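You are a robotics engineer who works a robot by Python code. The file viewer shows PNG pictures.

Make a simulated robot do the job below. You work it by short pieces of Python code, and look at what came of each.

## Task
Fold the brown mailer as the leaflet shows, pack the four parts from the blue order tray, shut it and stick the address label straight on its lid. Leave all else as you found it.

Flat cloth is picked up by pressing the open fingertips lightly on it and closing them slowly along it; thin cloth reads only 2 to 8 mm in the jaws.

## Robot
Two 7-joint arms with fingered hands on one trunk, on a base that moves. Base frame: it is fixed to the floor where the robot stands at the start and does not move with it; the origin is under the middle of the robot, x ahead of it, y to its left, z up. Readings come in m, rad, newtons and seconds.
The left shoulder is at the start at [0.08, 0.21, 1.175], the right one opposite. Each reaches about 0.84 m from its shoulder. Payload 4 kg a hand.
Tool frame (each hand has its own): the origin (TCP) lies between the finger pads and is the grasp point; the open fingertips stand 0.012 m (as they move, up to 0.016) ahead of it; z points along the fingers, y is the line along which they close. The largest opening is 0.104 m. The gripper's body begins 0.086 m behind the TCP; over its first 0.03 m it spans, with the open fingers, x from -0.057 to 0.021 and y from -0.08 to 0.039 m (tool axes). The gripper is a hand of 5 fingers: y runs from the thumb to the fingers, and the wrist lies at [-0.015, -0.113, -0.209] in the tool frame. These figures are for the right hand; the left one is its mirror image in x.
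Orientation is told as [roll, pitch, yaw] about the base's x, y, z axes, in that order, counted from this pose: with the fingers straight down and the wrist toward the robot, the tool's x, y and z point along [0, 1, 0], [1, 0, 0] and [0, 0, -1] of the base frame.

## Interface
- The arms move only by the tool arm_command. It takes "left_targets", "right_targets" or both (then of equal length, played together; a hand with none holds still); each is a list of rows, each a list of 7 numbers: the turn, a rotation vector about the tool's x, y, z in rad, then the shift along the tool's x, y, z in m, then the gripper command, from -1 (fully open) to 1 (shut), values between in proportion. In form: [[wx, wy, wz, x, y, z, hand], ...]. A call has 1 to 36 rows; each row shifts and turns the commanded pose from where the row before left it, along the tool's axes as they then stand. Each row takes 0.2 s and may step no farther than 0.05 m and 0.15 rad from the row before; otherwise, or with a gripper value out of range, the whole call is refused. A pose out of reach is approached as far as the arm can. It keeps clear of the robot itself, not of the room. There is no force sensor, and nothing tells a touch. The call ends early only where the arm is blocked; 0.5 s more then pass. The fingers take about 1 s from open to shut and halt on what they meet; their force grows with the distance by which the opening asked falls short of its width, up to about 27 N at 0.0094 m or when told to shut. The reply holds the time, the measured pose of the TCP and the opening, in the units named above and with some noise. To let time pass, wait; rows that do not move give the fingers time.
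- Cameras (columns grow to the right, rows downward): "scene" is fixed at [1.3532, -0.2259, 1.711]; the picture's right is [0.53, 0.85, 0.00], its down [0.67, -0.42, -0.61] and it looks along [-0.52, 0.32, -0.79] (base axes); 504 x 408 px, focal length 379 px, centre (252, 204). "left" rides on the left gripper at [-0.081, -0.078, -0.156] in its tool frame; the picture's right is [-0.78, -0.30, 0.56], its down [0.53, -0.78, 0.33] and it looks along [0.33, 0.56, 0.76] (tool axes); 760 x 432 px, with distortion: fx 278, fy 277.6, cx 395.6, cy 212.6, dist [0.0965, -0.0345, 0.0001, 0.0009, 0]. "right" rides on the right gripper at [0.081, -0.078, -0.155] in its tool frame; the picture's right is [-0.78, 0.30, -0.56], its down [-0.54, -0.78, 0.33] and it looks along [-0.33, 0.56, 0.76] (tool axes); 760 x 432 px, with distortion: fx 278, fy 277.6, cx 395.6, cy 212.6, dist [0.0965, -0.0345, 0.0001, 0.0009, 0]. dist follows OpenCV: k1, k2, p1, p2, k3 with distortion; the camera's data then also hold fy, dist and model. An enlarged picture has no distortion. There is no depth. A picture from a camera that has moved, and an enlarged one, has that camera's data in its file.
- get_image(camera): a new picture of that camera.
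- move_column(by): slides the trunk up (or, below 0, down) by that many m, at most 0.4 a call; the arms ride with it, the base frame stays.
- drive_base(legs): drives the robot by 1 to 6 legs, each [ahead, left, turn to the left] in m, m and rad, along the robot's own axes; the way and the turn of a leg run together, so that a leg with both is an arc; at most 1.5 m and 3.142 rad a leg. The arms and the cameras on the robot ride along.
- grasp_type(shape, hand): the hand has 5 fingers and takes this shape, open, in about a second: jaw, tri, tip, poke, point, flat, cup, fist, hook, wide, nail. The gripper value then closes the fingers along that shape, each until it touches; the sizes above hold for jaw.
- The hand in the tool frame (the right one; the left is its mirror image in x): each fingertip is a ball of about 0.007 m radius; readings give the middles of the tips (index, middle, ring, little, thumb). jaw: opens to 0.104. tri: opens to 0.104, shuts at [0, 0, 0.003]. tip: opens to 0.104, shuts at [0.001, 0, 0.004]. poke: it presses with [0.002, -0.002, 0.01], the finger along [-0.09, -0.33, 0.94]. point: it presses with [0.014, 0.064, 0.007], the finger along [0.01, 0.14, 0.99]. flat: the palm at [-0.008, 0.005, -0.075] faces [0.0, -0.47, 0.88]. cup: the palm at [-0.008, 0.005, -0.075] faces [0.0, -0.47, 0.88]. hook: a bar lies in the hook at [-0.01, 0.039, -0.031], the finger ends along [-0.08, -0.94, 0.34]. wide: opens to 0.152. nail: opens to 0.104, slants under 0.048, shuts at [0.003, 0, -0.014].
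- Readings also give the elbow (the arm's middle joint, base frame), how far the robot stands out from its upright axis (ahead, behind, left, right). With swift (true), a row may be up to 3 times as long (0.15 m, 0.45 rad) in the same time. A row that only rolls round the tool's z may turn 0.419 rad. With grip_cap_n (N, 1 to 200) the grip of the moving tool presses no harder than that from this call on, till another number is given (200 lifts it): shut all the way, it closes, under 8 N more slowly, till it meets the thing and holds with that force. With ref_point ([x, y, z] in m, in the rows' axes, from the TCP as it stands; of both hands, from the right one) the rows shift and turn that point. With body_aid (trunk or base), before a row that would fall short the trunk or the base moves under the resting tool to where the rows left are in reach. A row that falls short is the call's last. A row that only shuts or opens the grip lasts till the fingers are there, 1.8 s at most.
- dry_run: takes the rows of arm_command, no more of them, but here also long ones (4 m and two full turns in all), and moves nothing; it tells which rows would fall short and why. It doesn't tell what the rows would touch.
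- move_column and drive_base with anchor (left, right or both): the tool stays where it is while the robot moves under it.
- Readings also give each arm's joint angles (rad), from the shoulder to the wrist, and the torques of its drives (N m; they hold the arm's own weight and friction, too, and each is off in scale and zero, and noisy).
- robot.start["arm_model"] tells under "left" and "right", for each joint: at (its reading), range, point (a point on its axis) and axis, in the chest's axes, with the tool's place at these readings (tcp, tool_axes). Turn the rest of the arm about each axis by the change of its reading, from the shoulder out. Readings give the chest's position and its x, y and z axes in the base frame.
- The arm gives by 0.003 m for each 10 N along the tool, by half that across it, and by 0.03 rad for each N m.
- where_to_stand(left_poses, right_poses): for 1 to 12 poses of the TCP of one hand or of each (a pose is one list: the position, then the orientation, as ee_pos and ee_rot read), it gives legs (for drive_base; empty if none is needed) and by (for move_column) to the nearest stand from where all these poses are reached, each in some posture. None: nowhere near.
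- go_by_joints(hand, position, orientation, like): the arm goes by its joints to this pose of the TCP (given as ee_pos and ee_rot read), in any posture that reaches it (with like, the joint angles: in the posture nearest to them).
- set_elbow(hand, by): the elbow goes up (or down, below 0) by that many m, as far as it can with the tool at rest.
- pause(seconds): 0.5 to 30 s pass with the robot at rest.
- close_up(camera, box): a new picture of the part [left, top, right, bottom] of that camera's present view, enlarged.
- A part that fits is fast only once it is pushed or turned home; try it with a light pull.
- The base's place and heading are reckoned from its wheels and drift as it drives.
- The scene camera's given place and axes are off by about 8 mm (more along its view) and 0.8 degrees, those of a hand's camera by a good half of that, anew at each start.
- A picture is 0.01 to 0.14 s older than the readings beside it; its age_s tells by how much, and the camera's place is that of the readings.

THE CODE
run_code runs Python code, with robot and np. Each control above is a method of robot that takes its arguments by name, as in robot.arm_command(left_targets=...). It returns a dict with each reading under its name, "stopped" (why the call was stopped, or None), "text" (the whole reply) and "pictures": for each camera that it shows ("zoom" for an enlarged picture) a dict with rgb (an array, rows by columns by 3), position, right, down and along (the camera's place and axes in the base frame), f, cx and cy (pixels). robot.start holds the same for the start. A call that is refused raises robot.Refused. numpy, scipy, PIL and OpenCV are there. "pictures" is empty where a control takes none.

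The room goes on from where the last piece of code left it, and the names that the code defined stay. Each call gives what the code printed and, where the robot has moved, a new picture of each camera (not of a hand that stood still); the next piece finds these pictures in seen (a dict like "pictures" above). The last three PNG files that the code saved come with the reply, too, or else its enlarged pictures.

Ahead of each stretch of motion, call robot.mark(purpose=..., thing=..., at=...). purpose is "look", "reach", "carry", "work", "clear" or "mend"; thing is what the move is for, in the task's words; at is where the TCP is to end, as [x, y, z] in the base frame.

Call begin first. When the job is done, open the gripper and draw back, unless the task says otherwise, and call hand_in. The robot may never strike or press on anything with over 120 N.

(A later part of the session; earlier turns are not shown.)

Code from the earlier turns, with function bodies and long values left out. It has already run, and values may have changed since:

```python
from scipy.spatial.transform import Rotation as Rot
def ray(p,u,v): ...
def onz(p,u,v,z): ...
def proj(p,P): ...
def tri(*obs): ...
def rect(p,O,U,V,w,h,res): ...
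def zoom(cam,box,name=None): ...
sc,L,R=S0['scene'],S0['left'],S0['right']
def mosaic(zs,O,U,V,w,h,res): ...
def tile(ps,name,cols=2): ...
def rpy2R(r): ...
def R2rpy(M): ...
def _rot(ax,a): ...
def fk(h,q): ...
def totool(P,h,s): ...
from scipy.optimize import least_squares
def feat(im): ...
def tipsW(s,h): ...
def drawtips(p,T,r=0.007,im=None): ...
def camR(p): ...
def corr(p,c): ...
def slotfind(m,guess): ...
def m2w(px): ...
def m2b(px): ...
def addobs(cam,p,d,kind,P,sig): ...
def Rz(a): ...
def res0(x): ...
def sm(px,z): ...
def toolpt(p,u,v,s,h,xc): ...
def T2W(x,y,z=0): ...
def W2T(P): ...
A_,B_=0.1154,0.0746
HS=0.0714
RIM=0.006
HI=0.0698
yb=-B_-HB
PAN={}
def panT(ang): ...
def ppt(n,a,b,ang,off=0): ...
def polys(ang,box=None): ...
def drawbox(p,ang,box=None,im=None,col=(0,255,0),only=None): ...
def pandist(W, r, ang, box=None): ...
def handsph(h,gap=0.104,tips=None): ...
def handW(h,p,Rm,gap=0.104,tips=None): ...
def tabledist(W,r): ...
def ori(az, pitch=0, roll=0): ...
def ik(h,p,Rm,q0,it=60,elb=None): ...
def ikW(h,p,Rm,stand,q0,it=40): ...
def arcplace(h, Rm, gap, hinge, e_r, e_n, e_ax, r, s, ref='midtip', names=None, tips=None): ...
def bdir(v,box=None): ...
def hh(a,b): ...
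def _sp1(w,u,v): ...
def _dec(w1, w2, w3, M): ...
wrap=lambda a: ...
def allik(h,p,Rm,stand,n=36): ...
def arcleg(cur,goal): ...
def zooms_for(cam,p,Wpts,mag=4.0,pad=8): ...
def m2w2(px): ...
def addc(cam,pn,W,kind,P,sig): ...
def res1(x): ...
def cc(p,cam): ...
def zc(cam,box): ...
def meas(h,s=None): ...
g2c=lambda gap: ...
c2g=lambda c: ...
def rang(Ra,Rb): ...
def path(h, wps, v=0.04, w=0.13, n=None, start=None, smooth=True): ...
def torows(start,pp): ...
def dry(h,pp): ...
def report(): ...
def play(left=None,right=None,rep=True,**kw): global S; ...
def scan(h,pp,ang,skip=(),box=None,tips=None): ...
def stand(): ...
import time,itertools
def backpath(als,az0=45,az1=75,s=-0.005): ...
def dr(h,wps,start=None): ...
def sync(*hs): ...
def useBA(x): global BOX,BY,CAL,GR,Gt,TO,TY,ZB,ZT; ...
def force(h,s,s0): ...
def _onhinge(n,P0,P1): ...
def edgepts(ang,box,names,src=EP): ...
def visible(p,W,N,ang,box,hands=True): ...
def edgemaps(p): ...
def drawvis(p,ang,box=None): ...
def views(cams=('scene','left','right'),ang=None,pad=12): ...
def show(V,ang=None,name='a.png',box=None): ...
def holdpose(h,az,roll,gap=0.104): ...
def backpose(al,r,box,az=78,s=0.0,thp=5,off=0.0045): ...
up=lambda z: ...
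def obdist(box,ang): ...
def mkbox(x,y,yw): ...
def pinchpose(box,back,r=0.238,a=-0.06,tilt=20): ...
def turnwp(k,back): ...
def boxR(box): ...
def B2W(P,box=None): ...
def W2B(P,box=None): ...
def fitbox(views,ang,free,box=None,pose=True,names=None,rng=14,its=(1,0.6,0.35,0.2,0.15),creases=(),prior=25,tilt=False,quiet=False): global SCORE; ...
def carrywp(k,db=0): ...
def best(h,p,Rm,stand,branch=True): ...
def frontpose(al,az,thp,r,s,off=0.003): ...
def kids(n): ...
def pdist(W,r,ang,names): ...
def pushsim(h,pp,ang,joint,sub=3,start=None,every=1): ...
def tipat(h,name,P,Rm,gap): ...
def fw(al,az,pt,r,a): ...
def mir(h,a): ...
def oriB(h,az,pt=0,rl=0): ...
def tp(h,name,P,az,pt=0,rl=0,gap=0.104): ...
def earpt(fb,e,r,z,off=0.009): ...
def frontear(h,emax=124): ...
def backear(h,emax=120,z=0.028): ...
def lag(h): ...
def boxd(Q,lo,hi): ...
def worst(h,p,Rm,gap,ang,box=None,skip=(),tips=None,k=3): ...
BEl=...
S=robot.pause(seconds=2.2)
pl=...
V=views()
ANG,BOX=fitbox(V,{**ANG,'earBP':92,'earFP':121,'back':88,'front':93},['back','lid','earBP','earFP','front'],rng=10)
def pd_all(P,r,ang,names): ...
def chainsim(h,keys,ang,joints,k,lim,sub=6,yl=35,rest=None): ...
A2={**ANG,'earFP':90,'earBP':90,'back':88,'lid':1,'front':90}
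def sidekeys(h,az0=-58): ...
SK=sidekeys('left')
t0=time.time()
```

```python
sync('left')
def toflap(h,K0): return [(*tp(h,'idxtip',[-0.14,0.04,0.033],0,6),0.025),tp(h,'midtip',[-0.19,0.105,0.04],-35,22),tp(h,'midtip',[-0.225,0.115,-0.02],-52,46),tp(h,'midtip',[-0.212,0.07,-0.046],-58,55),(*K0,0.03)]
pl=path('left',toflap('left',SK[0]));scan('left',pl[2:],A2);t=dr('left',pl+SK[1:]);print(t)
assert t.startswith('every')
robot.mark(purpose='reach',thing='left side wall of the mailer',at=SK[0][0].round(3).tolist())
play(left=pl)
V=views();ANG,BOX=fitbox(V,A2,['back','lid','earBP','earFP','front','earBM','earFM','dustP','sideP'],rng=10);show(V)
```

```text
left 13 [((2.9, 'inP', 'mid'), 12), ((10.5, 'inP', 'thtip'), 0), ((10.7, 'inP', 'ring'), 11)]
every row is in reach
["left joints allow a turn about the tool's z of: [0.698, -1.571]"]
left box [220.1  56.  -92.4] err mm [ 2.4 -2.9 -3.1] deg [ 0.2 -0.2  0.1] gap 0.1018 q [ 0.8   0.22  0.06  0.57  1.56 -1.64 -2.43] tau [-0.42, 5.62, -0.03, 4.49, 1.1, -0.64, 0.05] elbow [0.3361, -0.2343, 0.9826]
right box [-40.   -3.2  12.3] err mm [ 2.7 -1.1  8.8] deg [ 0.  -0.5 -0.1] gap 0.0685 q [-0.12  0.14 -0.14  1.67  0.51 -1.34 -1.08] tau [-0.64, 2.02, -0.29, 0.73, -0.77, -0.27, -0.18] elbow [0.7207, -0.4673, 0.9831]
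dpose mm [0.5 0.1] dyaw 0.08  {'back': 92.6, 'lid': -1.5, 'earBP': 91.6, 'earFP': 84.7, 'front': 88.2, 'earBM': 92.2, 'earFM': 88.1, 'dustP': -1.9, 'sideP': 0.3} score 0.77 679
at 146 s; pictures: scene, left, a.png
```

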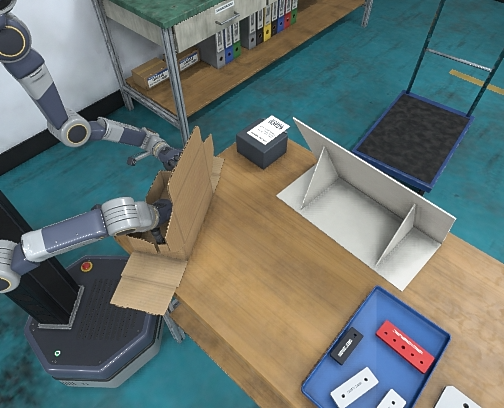

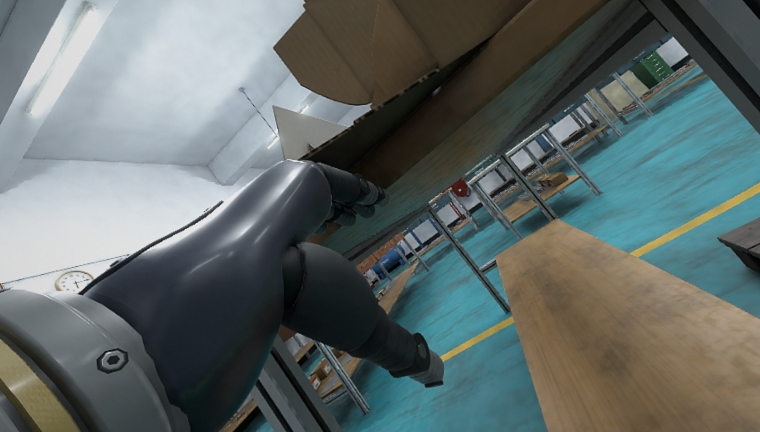

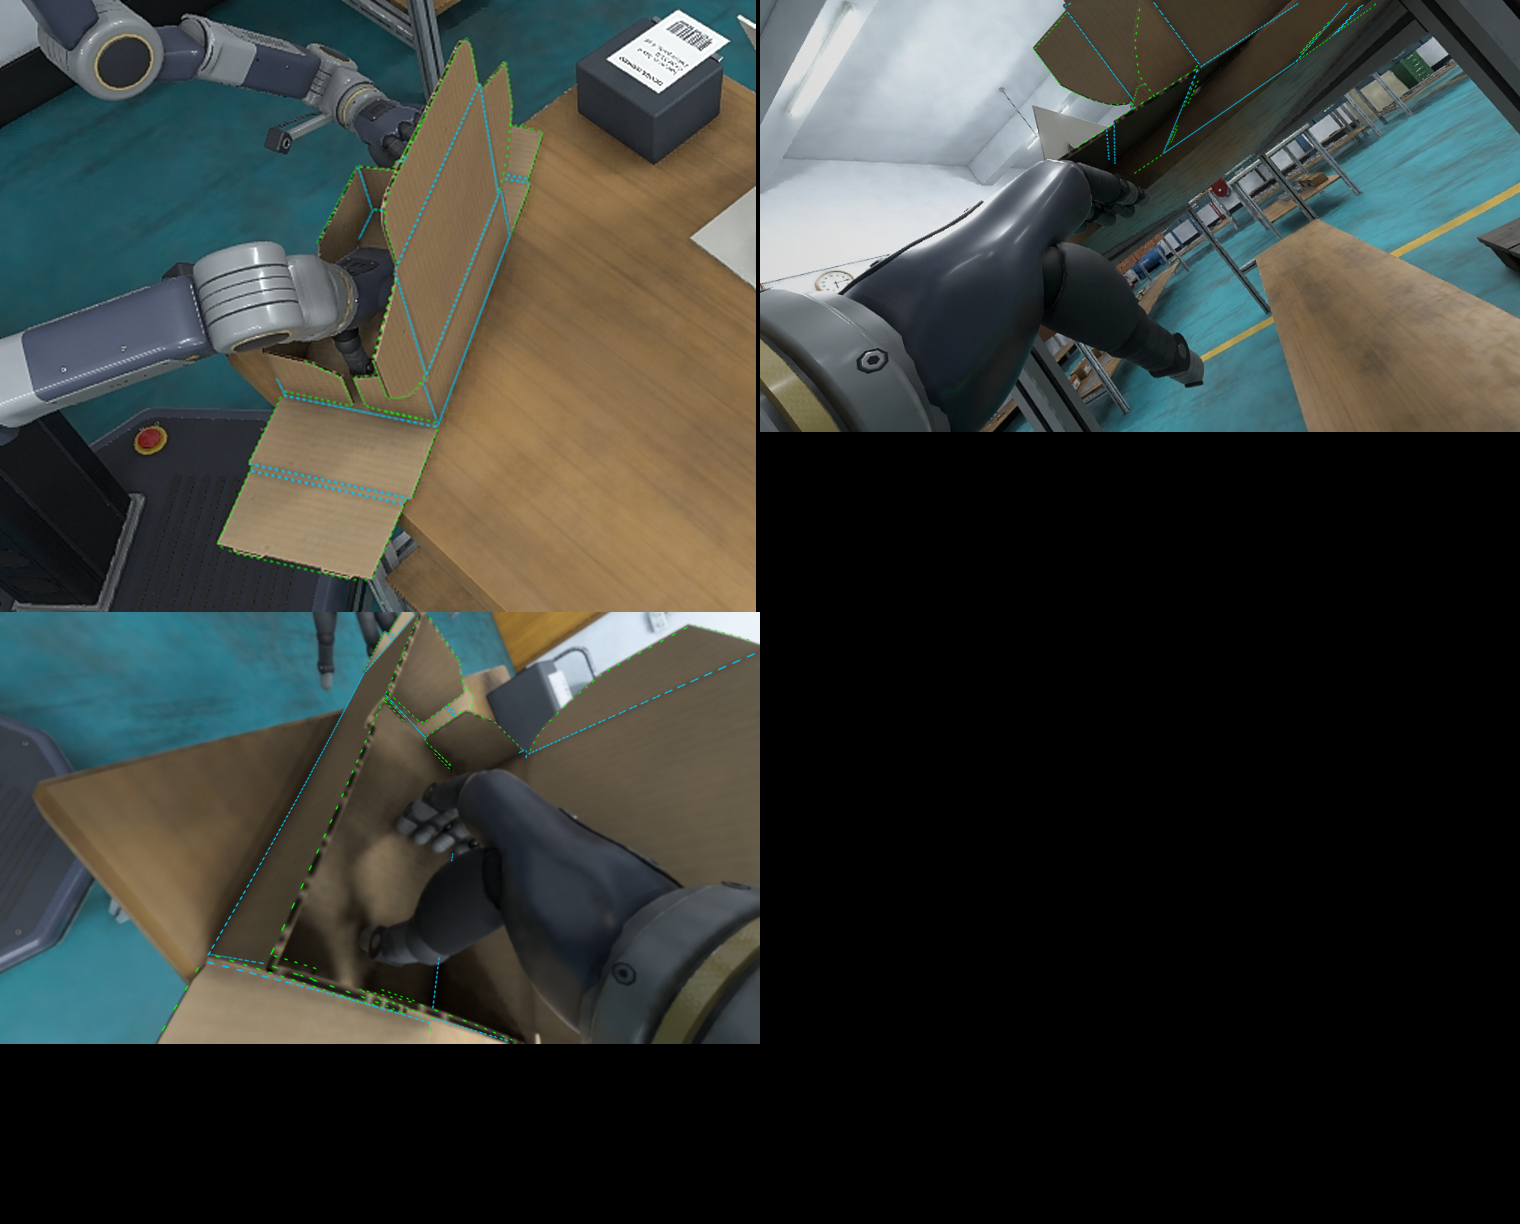

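```python
sync('left');BY=np.degrees(BOX['yaw']);SK=sidekeys('left')
robot.mark(purpose='work',thing='left side wall of the mailer',at=SK[4][0].round(3).tolist())
play(left=path('left',SK[1:4],v=0.018,w=0.1))
V=views();ANG,BOX=fitbox(V,{**ANG,'sideP':64,'rimP':8,'inP':6,'dustP':0},['back','lid','earBP','earFP','front','sideP','inP'],rng=12);show(V)
uv=proj(V[2],B2W([0.15,-0.07,0.1]));print(uv)
tile([zoom('right',[uv[0]-90,uv[1]-55,uv[0]+90,uv[1]+55]),zoom('scene',[170,130,240,200])],'b.png')
```

```text
["left joints allow a turn about the tool's z of: [1.396, -3.316]"]
left box [203.   36.2  45.8] err mm [-0.4  3.7  3. ] deg [ 0.2  0.1 -0.3] gap 0.1028 q [ 0.72  0.43 -0.19  1.02  1.39 -1.92 -1.86] tau [-0.31, 8.77, 0.3, 4.88, 1.72, -0.02, -0.02] elbow [0.3223, -0.1744, 0.9996]
right box [-40.2  -3.5  12.3] err mm [ 3.1 -1.4  8.8] deg [ 0.  -0.5 -0.1] gap 0.0688 q [-0.12  0.14 -0.14  1.67  0.51 -1.34 -1.08] tau [-0.55, 1.81, -0.28, 0.88, -0.78, -0.24, -0.19] elbow [0.7207, -0.4673, 0.9831]
dpose mm [ 0.1 -0.8] dyaw -0.03  {'back': 90.5, 'lid': 2.4, 'earBP': 92.6, 'earFP': 89.0, 'front': 87.1, 'sideP': 67.4, 'inP': -1.7} score 0.85 729
[558.6107  93.9145]
at 148 s; pictures: scene, left, a.png, b.png
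```

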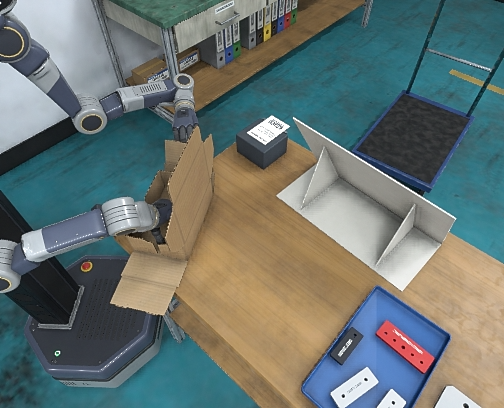

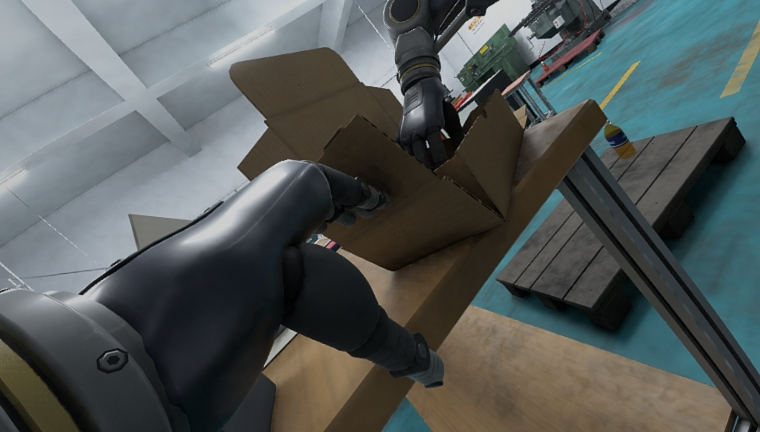

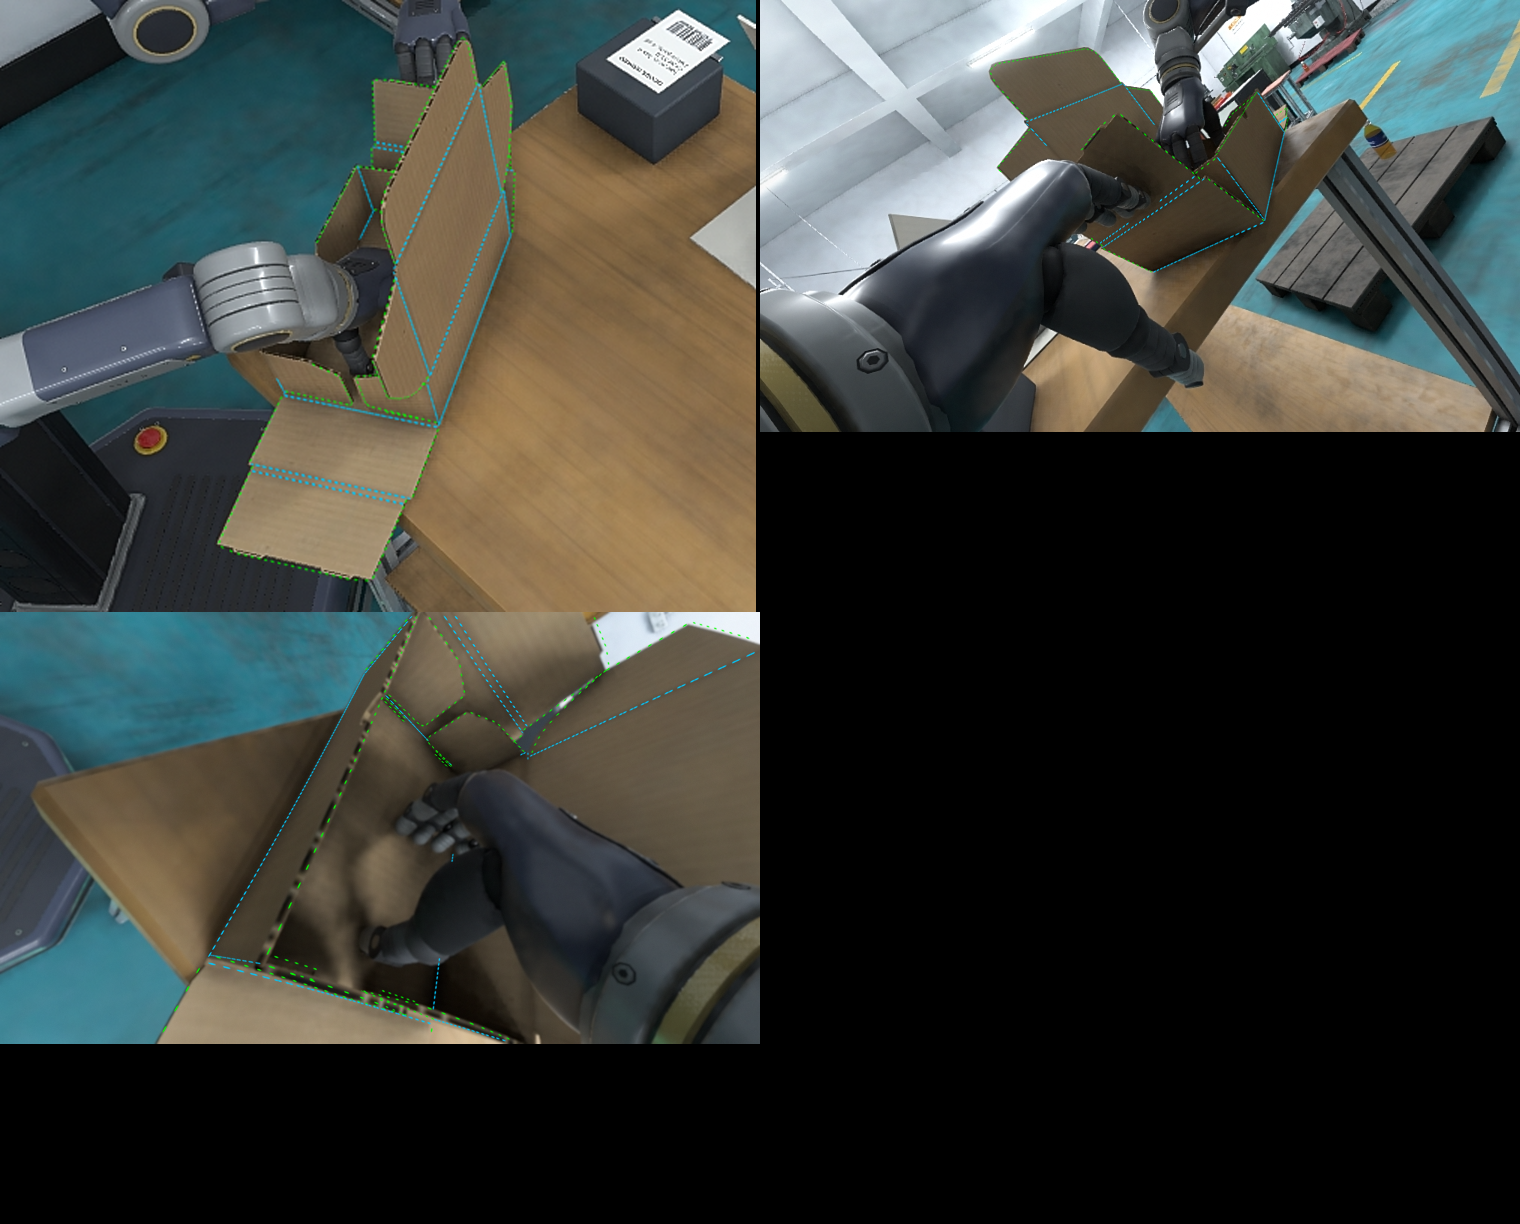

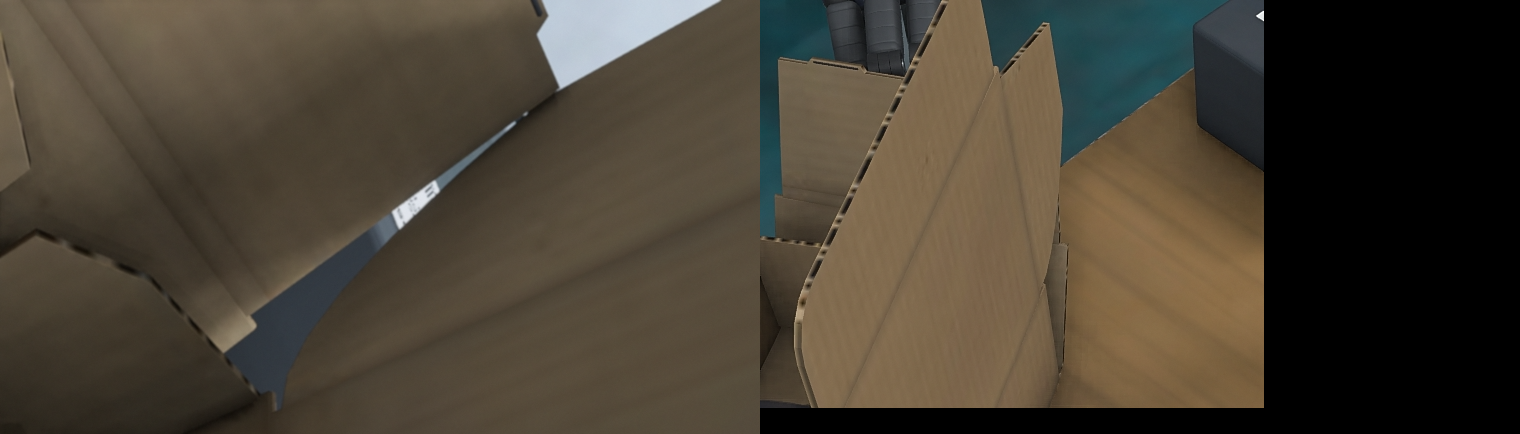

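```python
P=B2W(ppt('inP',A_+HS+RIM+HI,-0.0683,ANG));print(W2B(P),[ppt('dustP',0.167,yb-0.064,ANG)])
ims=[]
for c,v in (('right',V[2]),('left',V[1])):
    u=proj(v,P);ims.append(zoom(c,[u[0]-50,max(0,u[1]-28),u[0]+50,max(0,u[1]-28)+57]))
u=proj(cc(sc,'scene'),P);ims.append(zoom('scene',[u[0]-30,u[1]-25,u[0]+30,u[1]+25]));tile(ims,'b.png')
```

```text
[ 0.1641 -0.0683  0.1387] [array([ 0.167 , -0.0708,  0.1345])]
at 148 s; pictures: b.png
```

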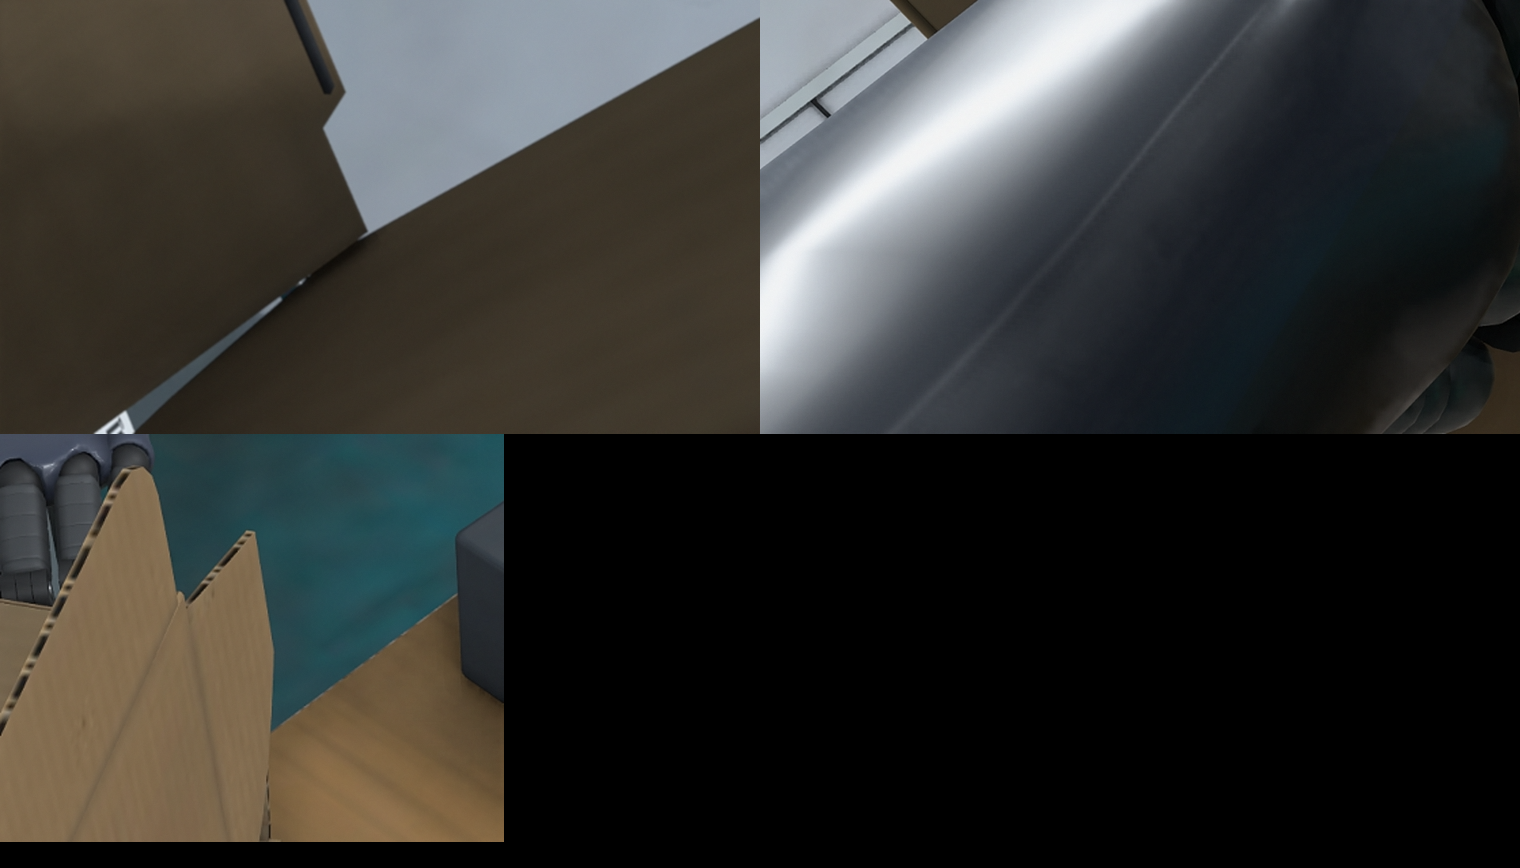

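```python
sync('left')
pl=path('left',SK[4:5],v=0.012,w=0.08)
play(left=pl[:2],rep=False)
V=views();a,b=fitbox(V,{**ANG,'sideP':76,'rimP':6,'inP':4},['back','lid','sideP','inP','dustP'],rng=12);show(V,a)
u=proj(V[2],B2W([0.15,-0.07,0.11]));z=zoom('right',[u[0]-90,max(0,u[1]-55),u[0]+90,max(0,u[1]-55)+110],'b.png')
```

```text
["left joints allow a turn about the tool's z of: [1.396, -3.142]"]
dpose mm [-0.1 -0.3] dyaw -0.0  {'back': 91.7, 'lid': 0.6, 'sideP': 80.8, 'inP': -1.9, 'dustP': -1.4} score 0.84 715
at 149 s; pictures: scene, left, a.png, b.png
```

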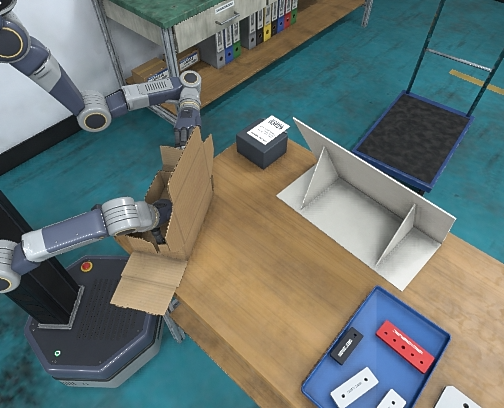

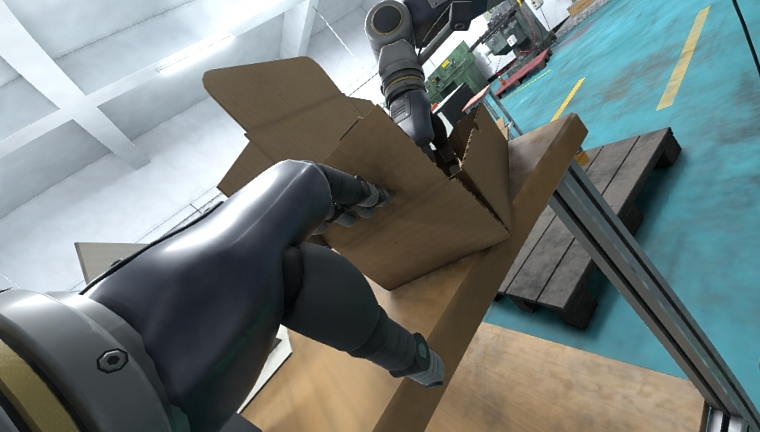

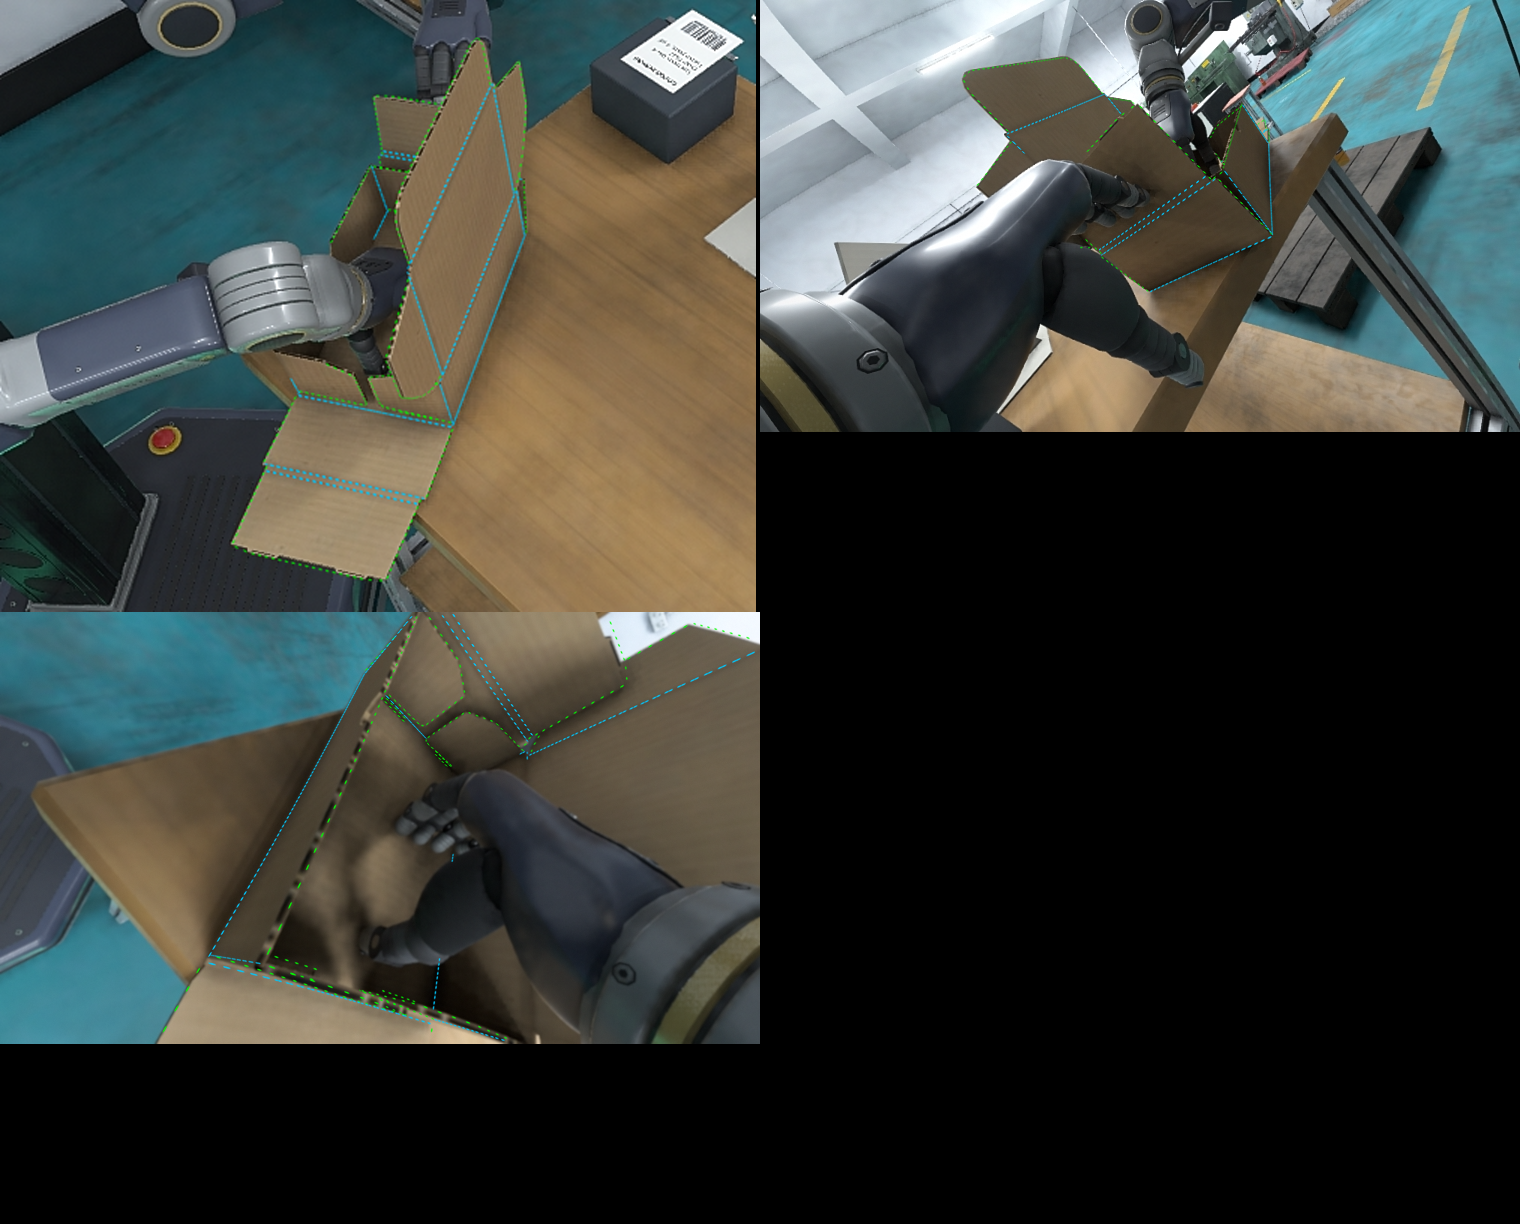

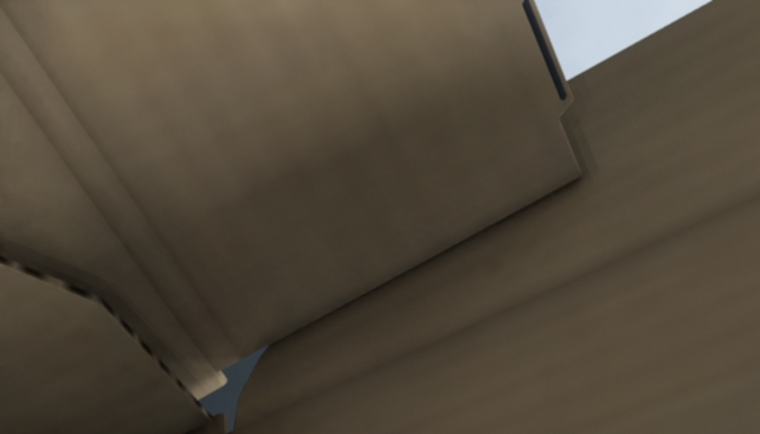

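```python
sync('left')
robot.mark(purpose='work',thing='left side wall of the mailer (roll the inner wall in)',at=SK[-1][0].round(3).tolist())
play(left=path('left',SK[4:7],v=0.012,w=0.08))
V=views();ANG,BOX=fitbox(V,{**a,'sideP':88,'rimP':55,'inP':40,'dustP':0},['back','front','sideP','rimP','inP'],rng=12,prior=15);show(V)
print(S['left_fingertips'],W2B(tipsW(S,'left')))
u=proj(V[2],B2W([0.1,0,0.06]));tile([zoom('right',[u[0]-110,0,u[0]+110,170]),zoom('left',[300,60,560,330]),zoom('scene',[140,135,224,215])],'b.png')
```

```text
["left joints allow a turn about the tool's z of: [1.745, -2.967]"]
left box [98.1 12.9 69.7] err mm [-1.8  0.7  2.2] deg [ 0.3 -0.4 -0. ] gap 0.0593 q [ 0.45  0.47 -0.35  1.28  1.25 -1.84 -1.64] tau [-1.25, 9.0, 0.74, 4.36, 1.02, 0.33, -0.07] elbow [0.3505, -0.1597, 1.0026]
right box [-40.8  -5.2  11.2] err mm [ 2.5 -3.9  7.7] deg [-0.2 -0.5 -0.1] gap 0.0687 q [-0.12  0.14 -0.14  1.67  0.51 -1.34 -1.08] tau [-0.48, 1.93, -0.19, 1.15, -1.1, -0.33, -0.19] elbow [0.7207, -0.4673, 0.9831]
dpose mm [-0.1 -0.5] dyaw -0.1  {'back': 91.6, 'front': 87.5, 'sideP': 90.0, 'rimP': 81.8, 'inP': 7.0} score 0.86 671
[[-0.0057, 0.037, 0.0039], [0.0102, 0.0382, 0.0037], [0.0266, 0.0389, 0.0001], [0.043, 0.0408, -0.0126], [0.0004, -0.0373, 0.0032]] [[ 0.0626  0.0189  0.0808]
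 [ 0.0621  0.003   0.0827]
 [ 0.0635 -0.013   0.0875]
 [ 0.0676 -0.0282  0.1011]
 [ 0.1309  0.013   0.0516]]
at 152 s; pictures: scene, left, a.png, b.png
```

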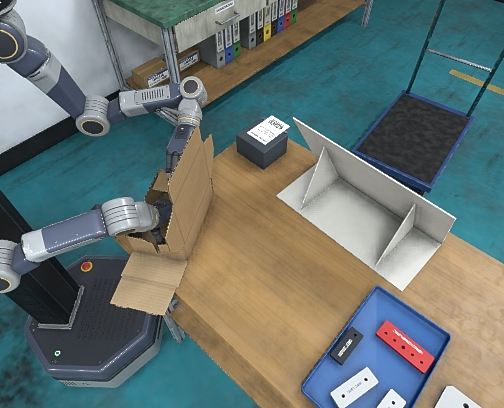

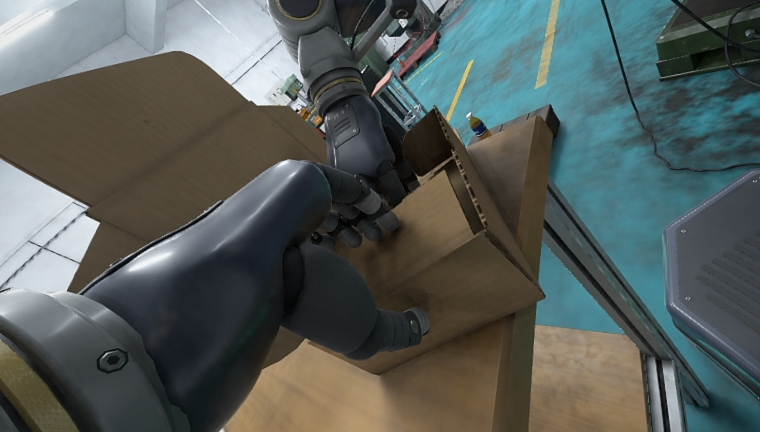

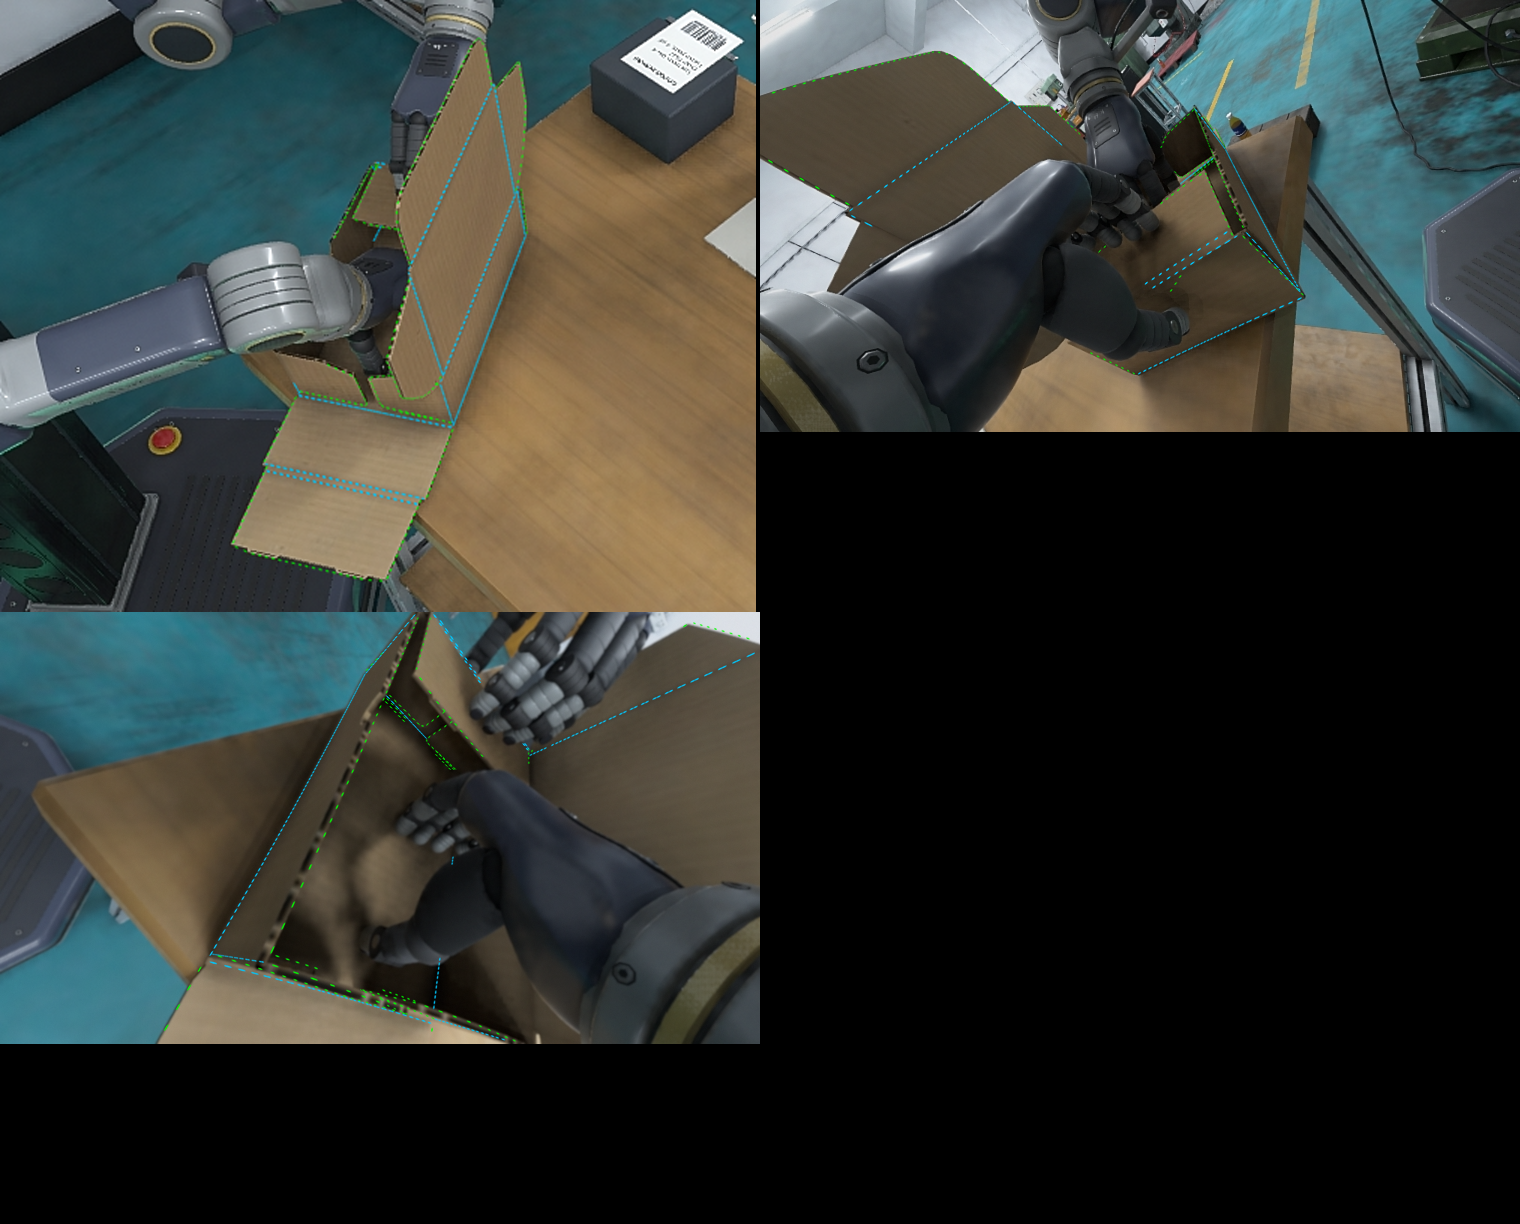

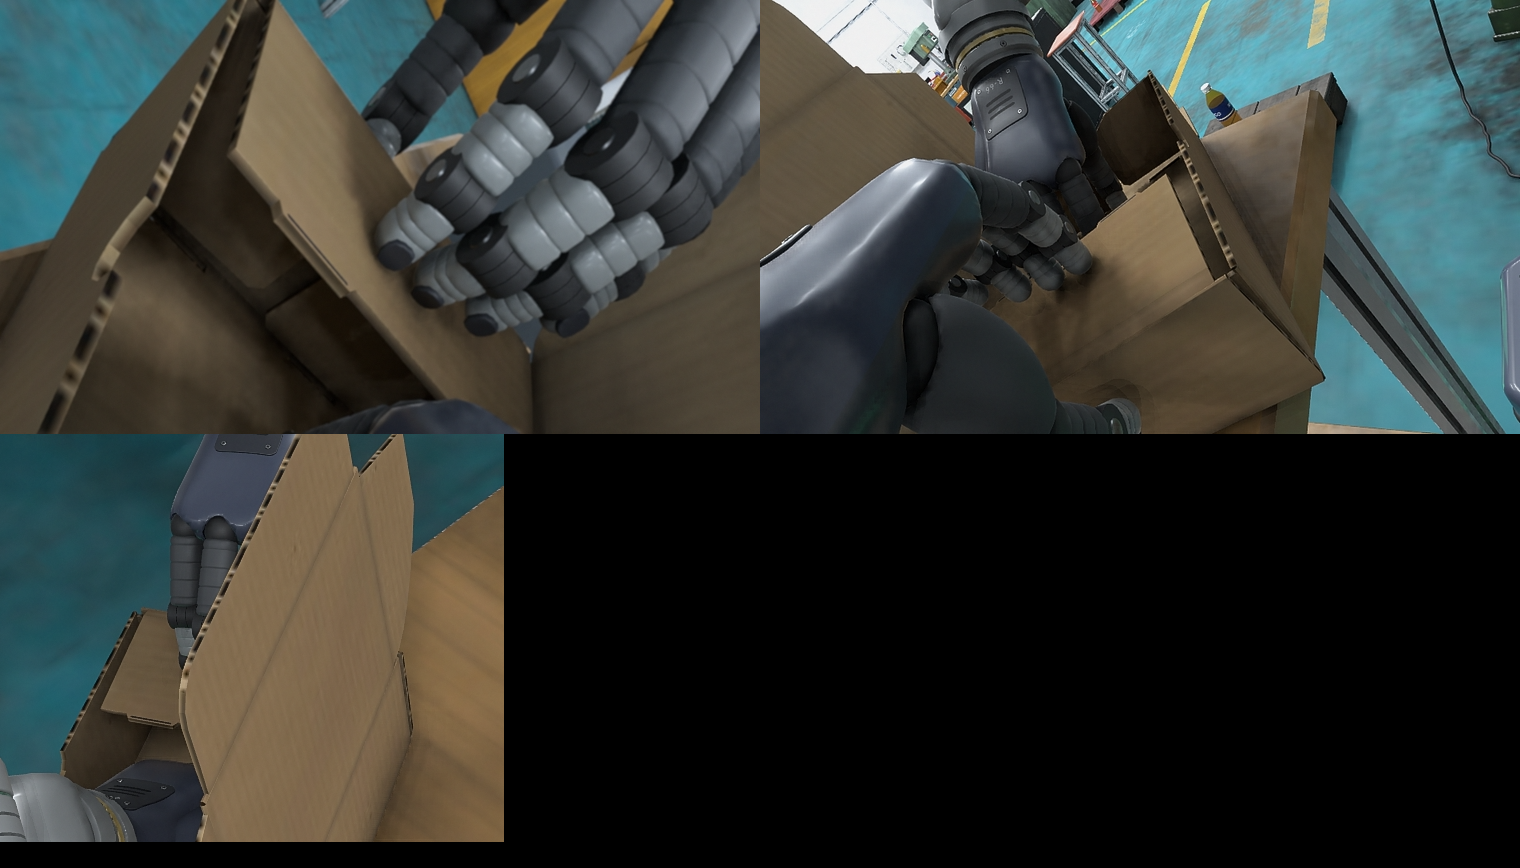

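```python
print(ANG)
print(BOX)
report()
```

```text
{'back': np.float64(91.58078720331369), 'lid': np.float64(0.5958342437180042), 'front': np.float64(87.50474290842185), 'earFM': np.float64(88.11201317909419), 'earBM': np.float64(92.19491186867491), 'tuck': 0, 'dustM': 0, 'earFP': np.float64(89.03739565877531), 'earBP': np.float64(92.6002560314029), 'dustP': 0, 'sideP': np.float64(90.03986240374006), 'rimP': np.float64(81.82692625790375), 'inP': np.float64(6.950429782513325)}
{'p': array([ 0.6967, -0.0723,  0.8527]), 'yaw': np.float64(2.412429123911626)}
left box [98.1 13.6 69.7] err mm [-1.8  0.7  2.2] deg [ 0.3 -0.4 -0. ] gap 0.0593 q [ 0.45  0.47 -0.35  1.28  1.25 -1.84 -1.64] tau [-1.25, 9.0, 0.74, 4.36, 1.02, 0.33, -0.07] elbow [0.3505, -0.1597, 1.0026]
right box [-40.7  -4.8  11.2] err mm [ 2.5 -3.9  7.7] deg [-0.2 -0.5 -0.1] gap 0.0687 q [-0.12  0.14 -0.14  1.67  0.51 -1.34 -1.08] tau [-0.48, 1.93, -0.19, 1.15, -1.1, -0.33, -0.19] elbow [0.7207, -0.4673, 0.9831]
at 152 s; pictures: none, as the robot has not moved
```

```python
V=views()
show(V)
for k in SK[6:]:
    print((W2B(k[0])*1000).round(1), k[2])
print({k:PAN[k] for k in ['sideP','rimP','inP']} if isinstance(PAN,dict) else PAN)
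```

```text
[100.   12.9  67.5] -0.1923076923076923
[98.2 12.4 50.3] -0.03846153846153855
[100.1  12.7  35.2] 0.15384615384615385
[105.5  12.8  27.2] 0.4807692307692307
[112.5  12.8  25.2] 0.8269230769230769
{'sideP': ('base', (0.1154, 0), (0, -1), [(0.1154, -0.0755), (0.18680000000000002, -0.0755), (0.18680000000000002, 0.0755), (0.1154, 0.0755)]), 'rimP': ('sideP', (0.18680000000000002, 0), (0, -1), [(0.18680000000000002, -0.0712), (0.19280000000000003, -0.0712), (0.19280000000000003, 0.0712), (0.18680000000000002, 0.0712)]), 'inP': ('rimP', (0.19280000000000003, 0), (0, -1), [(0.19280000000000003, -0.0712), (0.26260000000000006, -0.0683), (0.26560000000000006, -0.051), (0.26560000000000006, 0.051), (0.26260000000000006, 0.0683), (0.19280000000000003, 0.0712)])}
at 152 s; pictures: a.png
```

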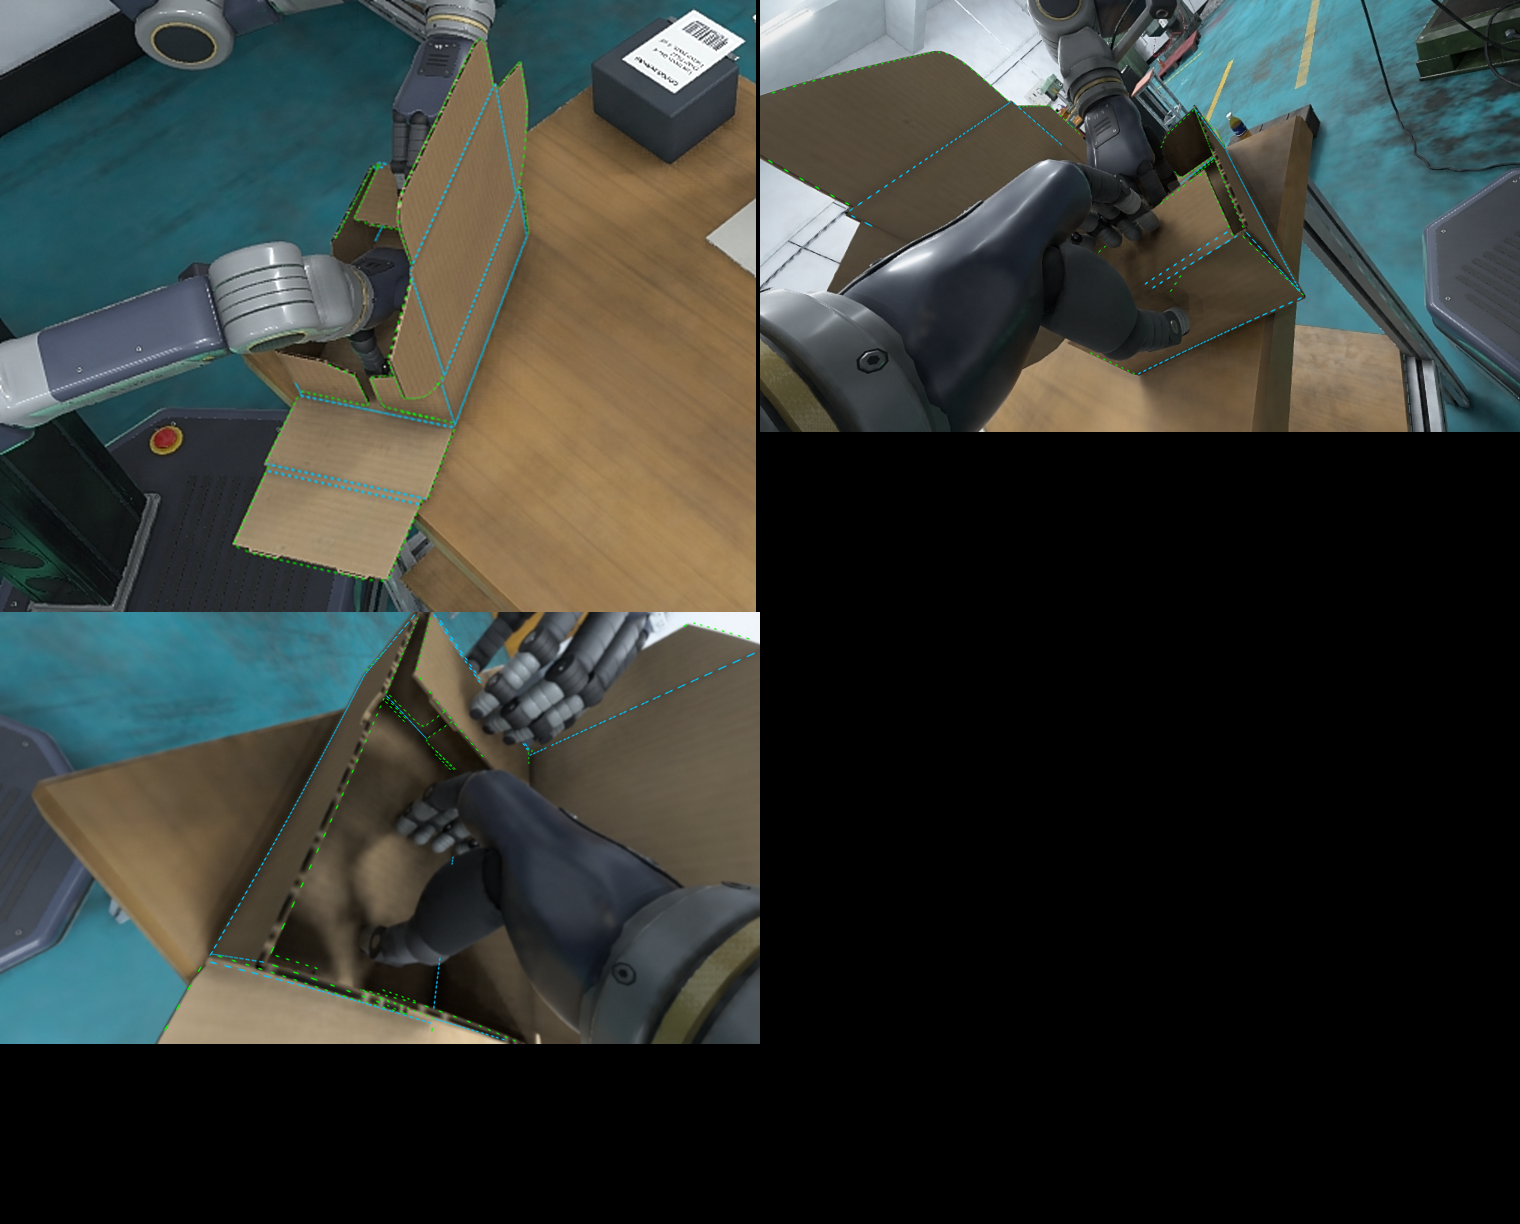

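```python
sync('left')
rows=path('left',SK[7:10],v=0.012)
print(len(rows), dr('left',rows+path('left',SK[10:],v=0.012,start=rows[-1])))
robot.mark(purpose='work',thing='left inner wall of the mailer',at=list(map(float,SK[10][0])))
play(left=rows)
V=views()
A2={**ANG,'inP':65,'rimP':88}
A2,B2=fitbox(V,A2,['sideP','rimP','inP'],rng=10)
show(V,A2,box=B2)
print({k:(W2B(v)*1000).round(1) for k,v in zip(['i','m','r','l','t'],tipsW(S,'left'))})
```

```text
4 every row is in reach
["left joints allow a turn about the tool's z of: [2.269, -3.142]"]
left box [107.2  13.   28.6] err mm [1.7 0.2 1.4] deg [-0.2  0.3  0.1] gap 0.0309 q [ 0.4   0.45 -0.5   1.41  0.88 -1.76 -1.54] tau [-1.37, 5.51, -0.47, 2.85, 0.42, 0.39, -0.07] elbow [0.3483, -0.1651, 1.0013]
right box [-40.4  -4.7  11.2] err mm [ 2.8 -3.8  7.7] deg [-0.1 -0.6 -0.1] gap 0.069 q [-0.12  0.14 -0.14  1.67  0.51 -1.34 -1.08] tau [-0.33, 1.65, -0.21, 0.82, -0.72, -0.32, -0.19] elbow [0.7207, -0.4673, 0.9831]
dpose mm [-0.2  0.2] dyaw 0.02  {'sideP': 90.6, 'rimP': 84.8, 'inP': 73.7} score 0.87 557
{'i': array([85.9, 18.5, 26. ]), 'm': array([84.8,  2.5, 26.4]), 'r': array([ 87. , -13.9,  31.1]), 'l': array([ 85. , -28.4,  42.8]), 't': array([121.4,  13.6,  27.4])}
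at 153 s; pictures: scene, left, a.png
```

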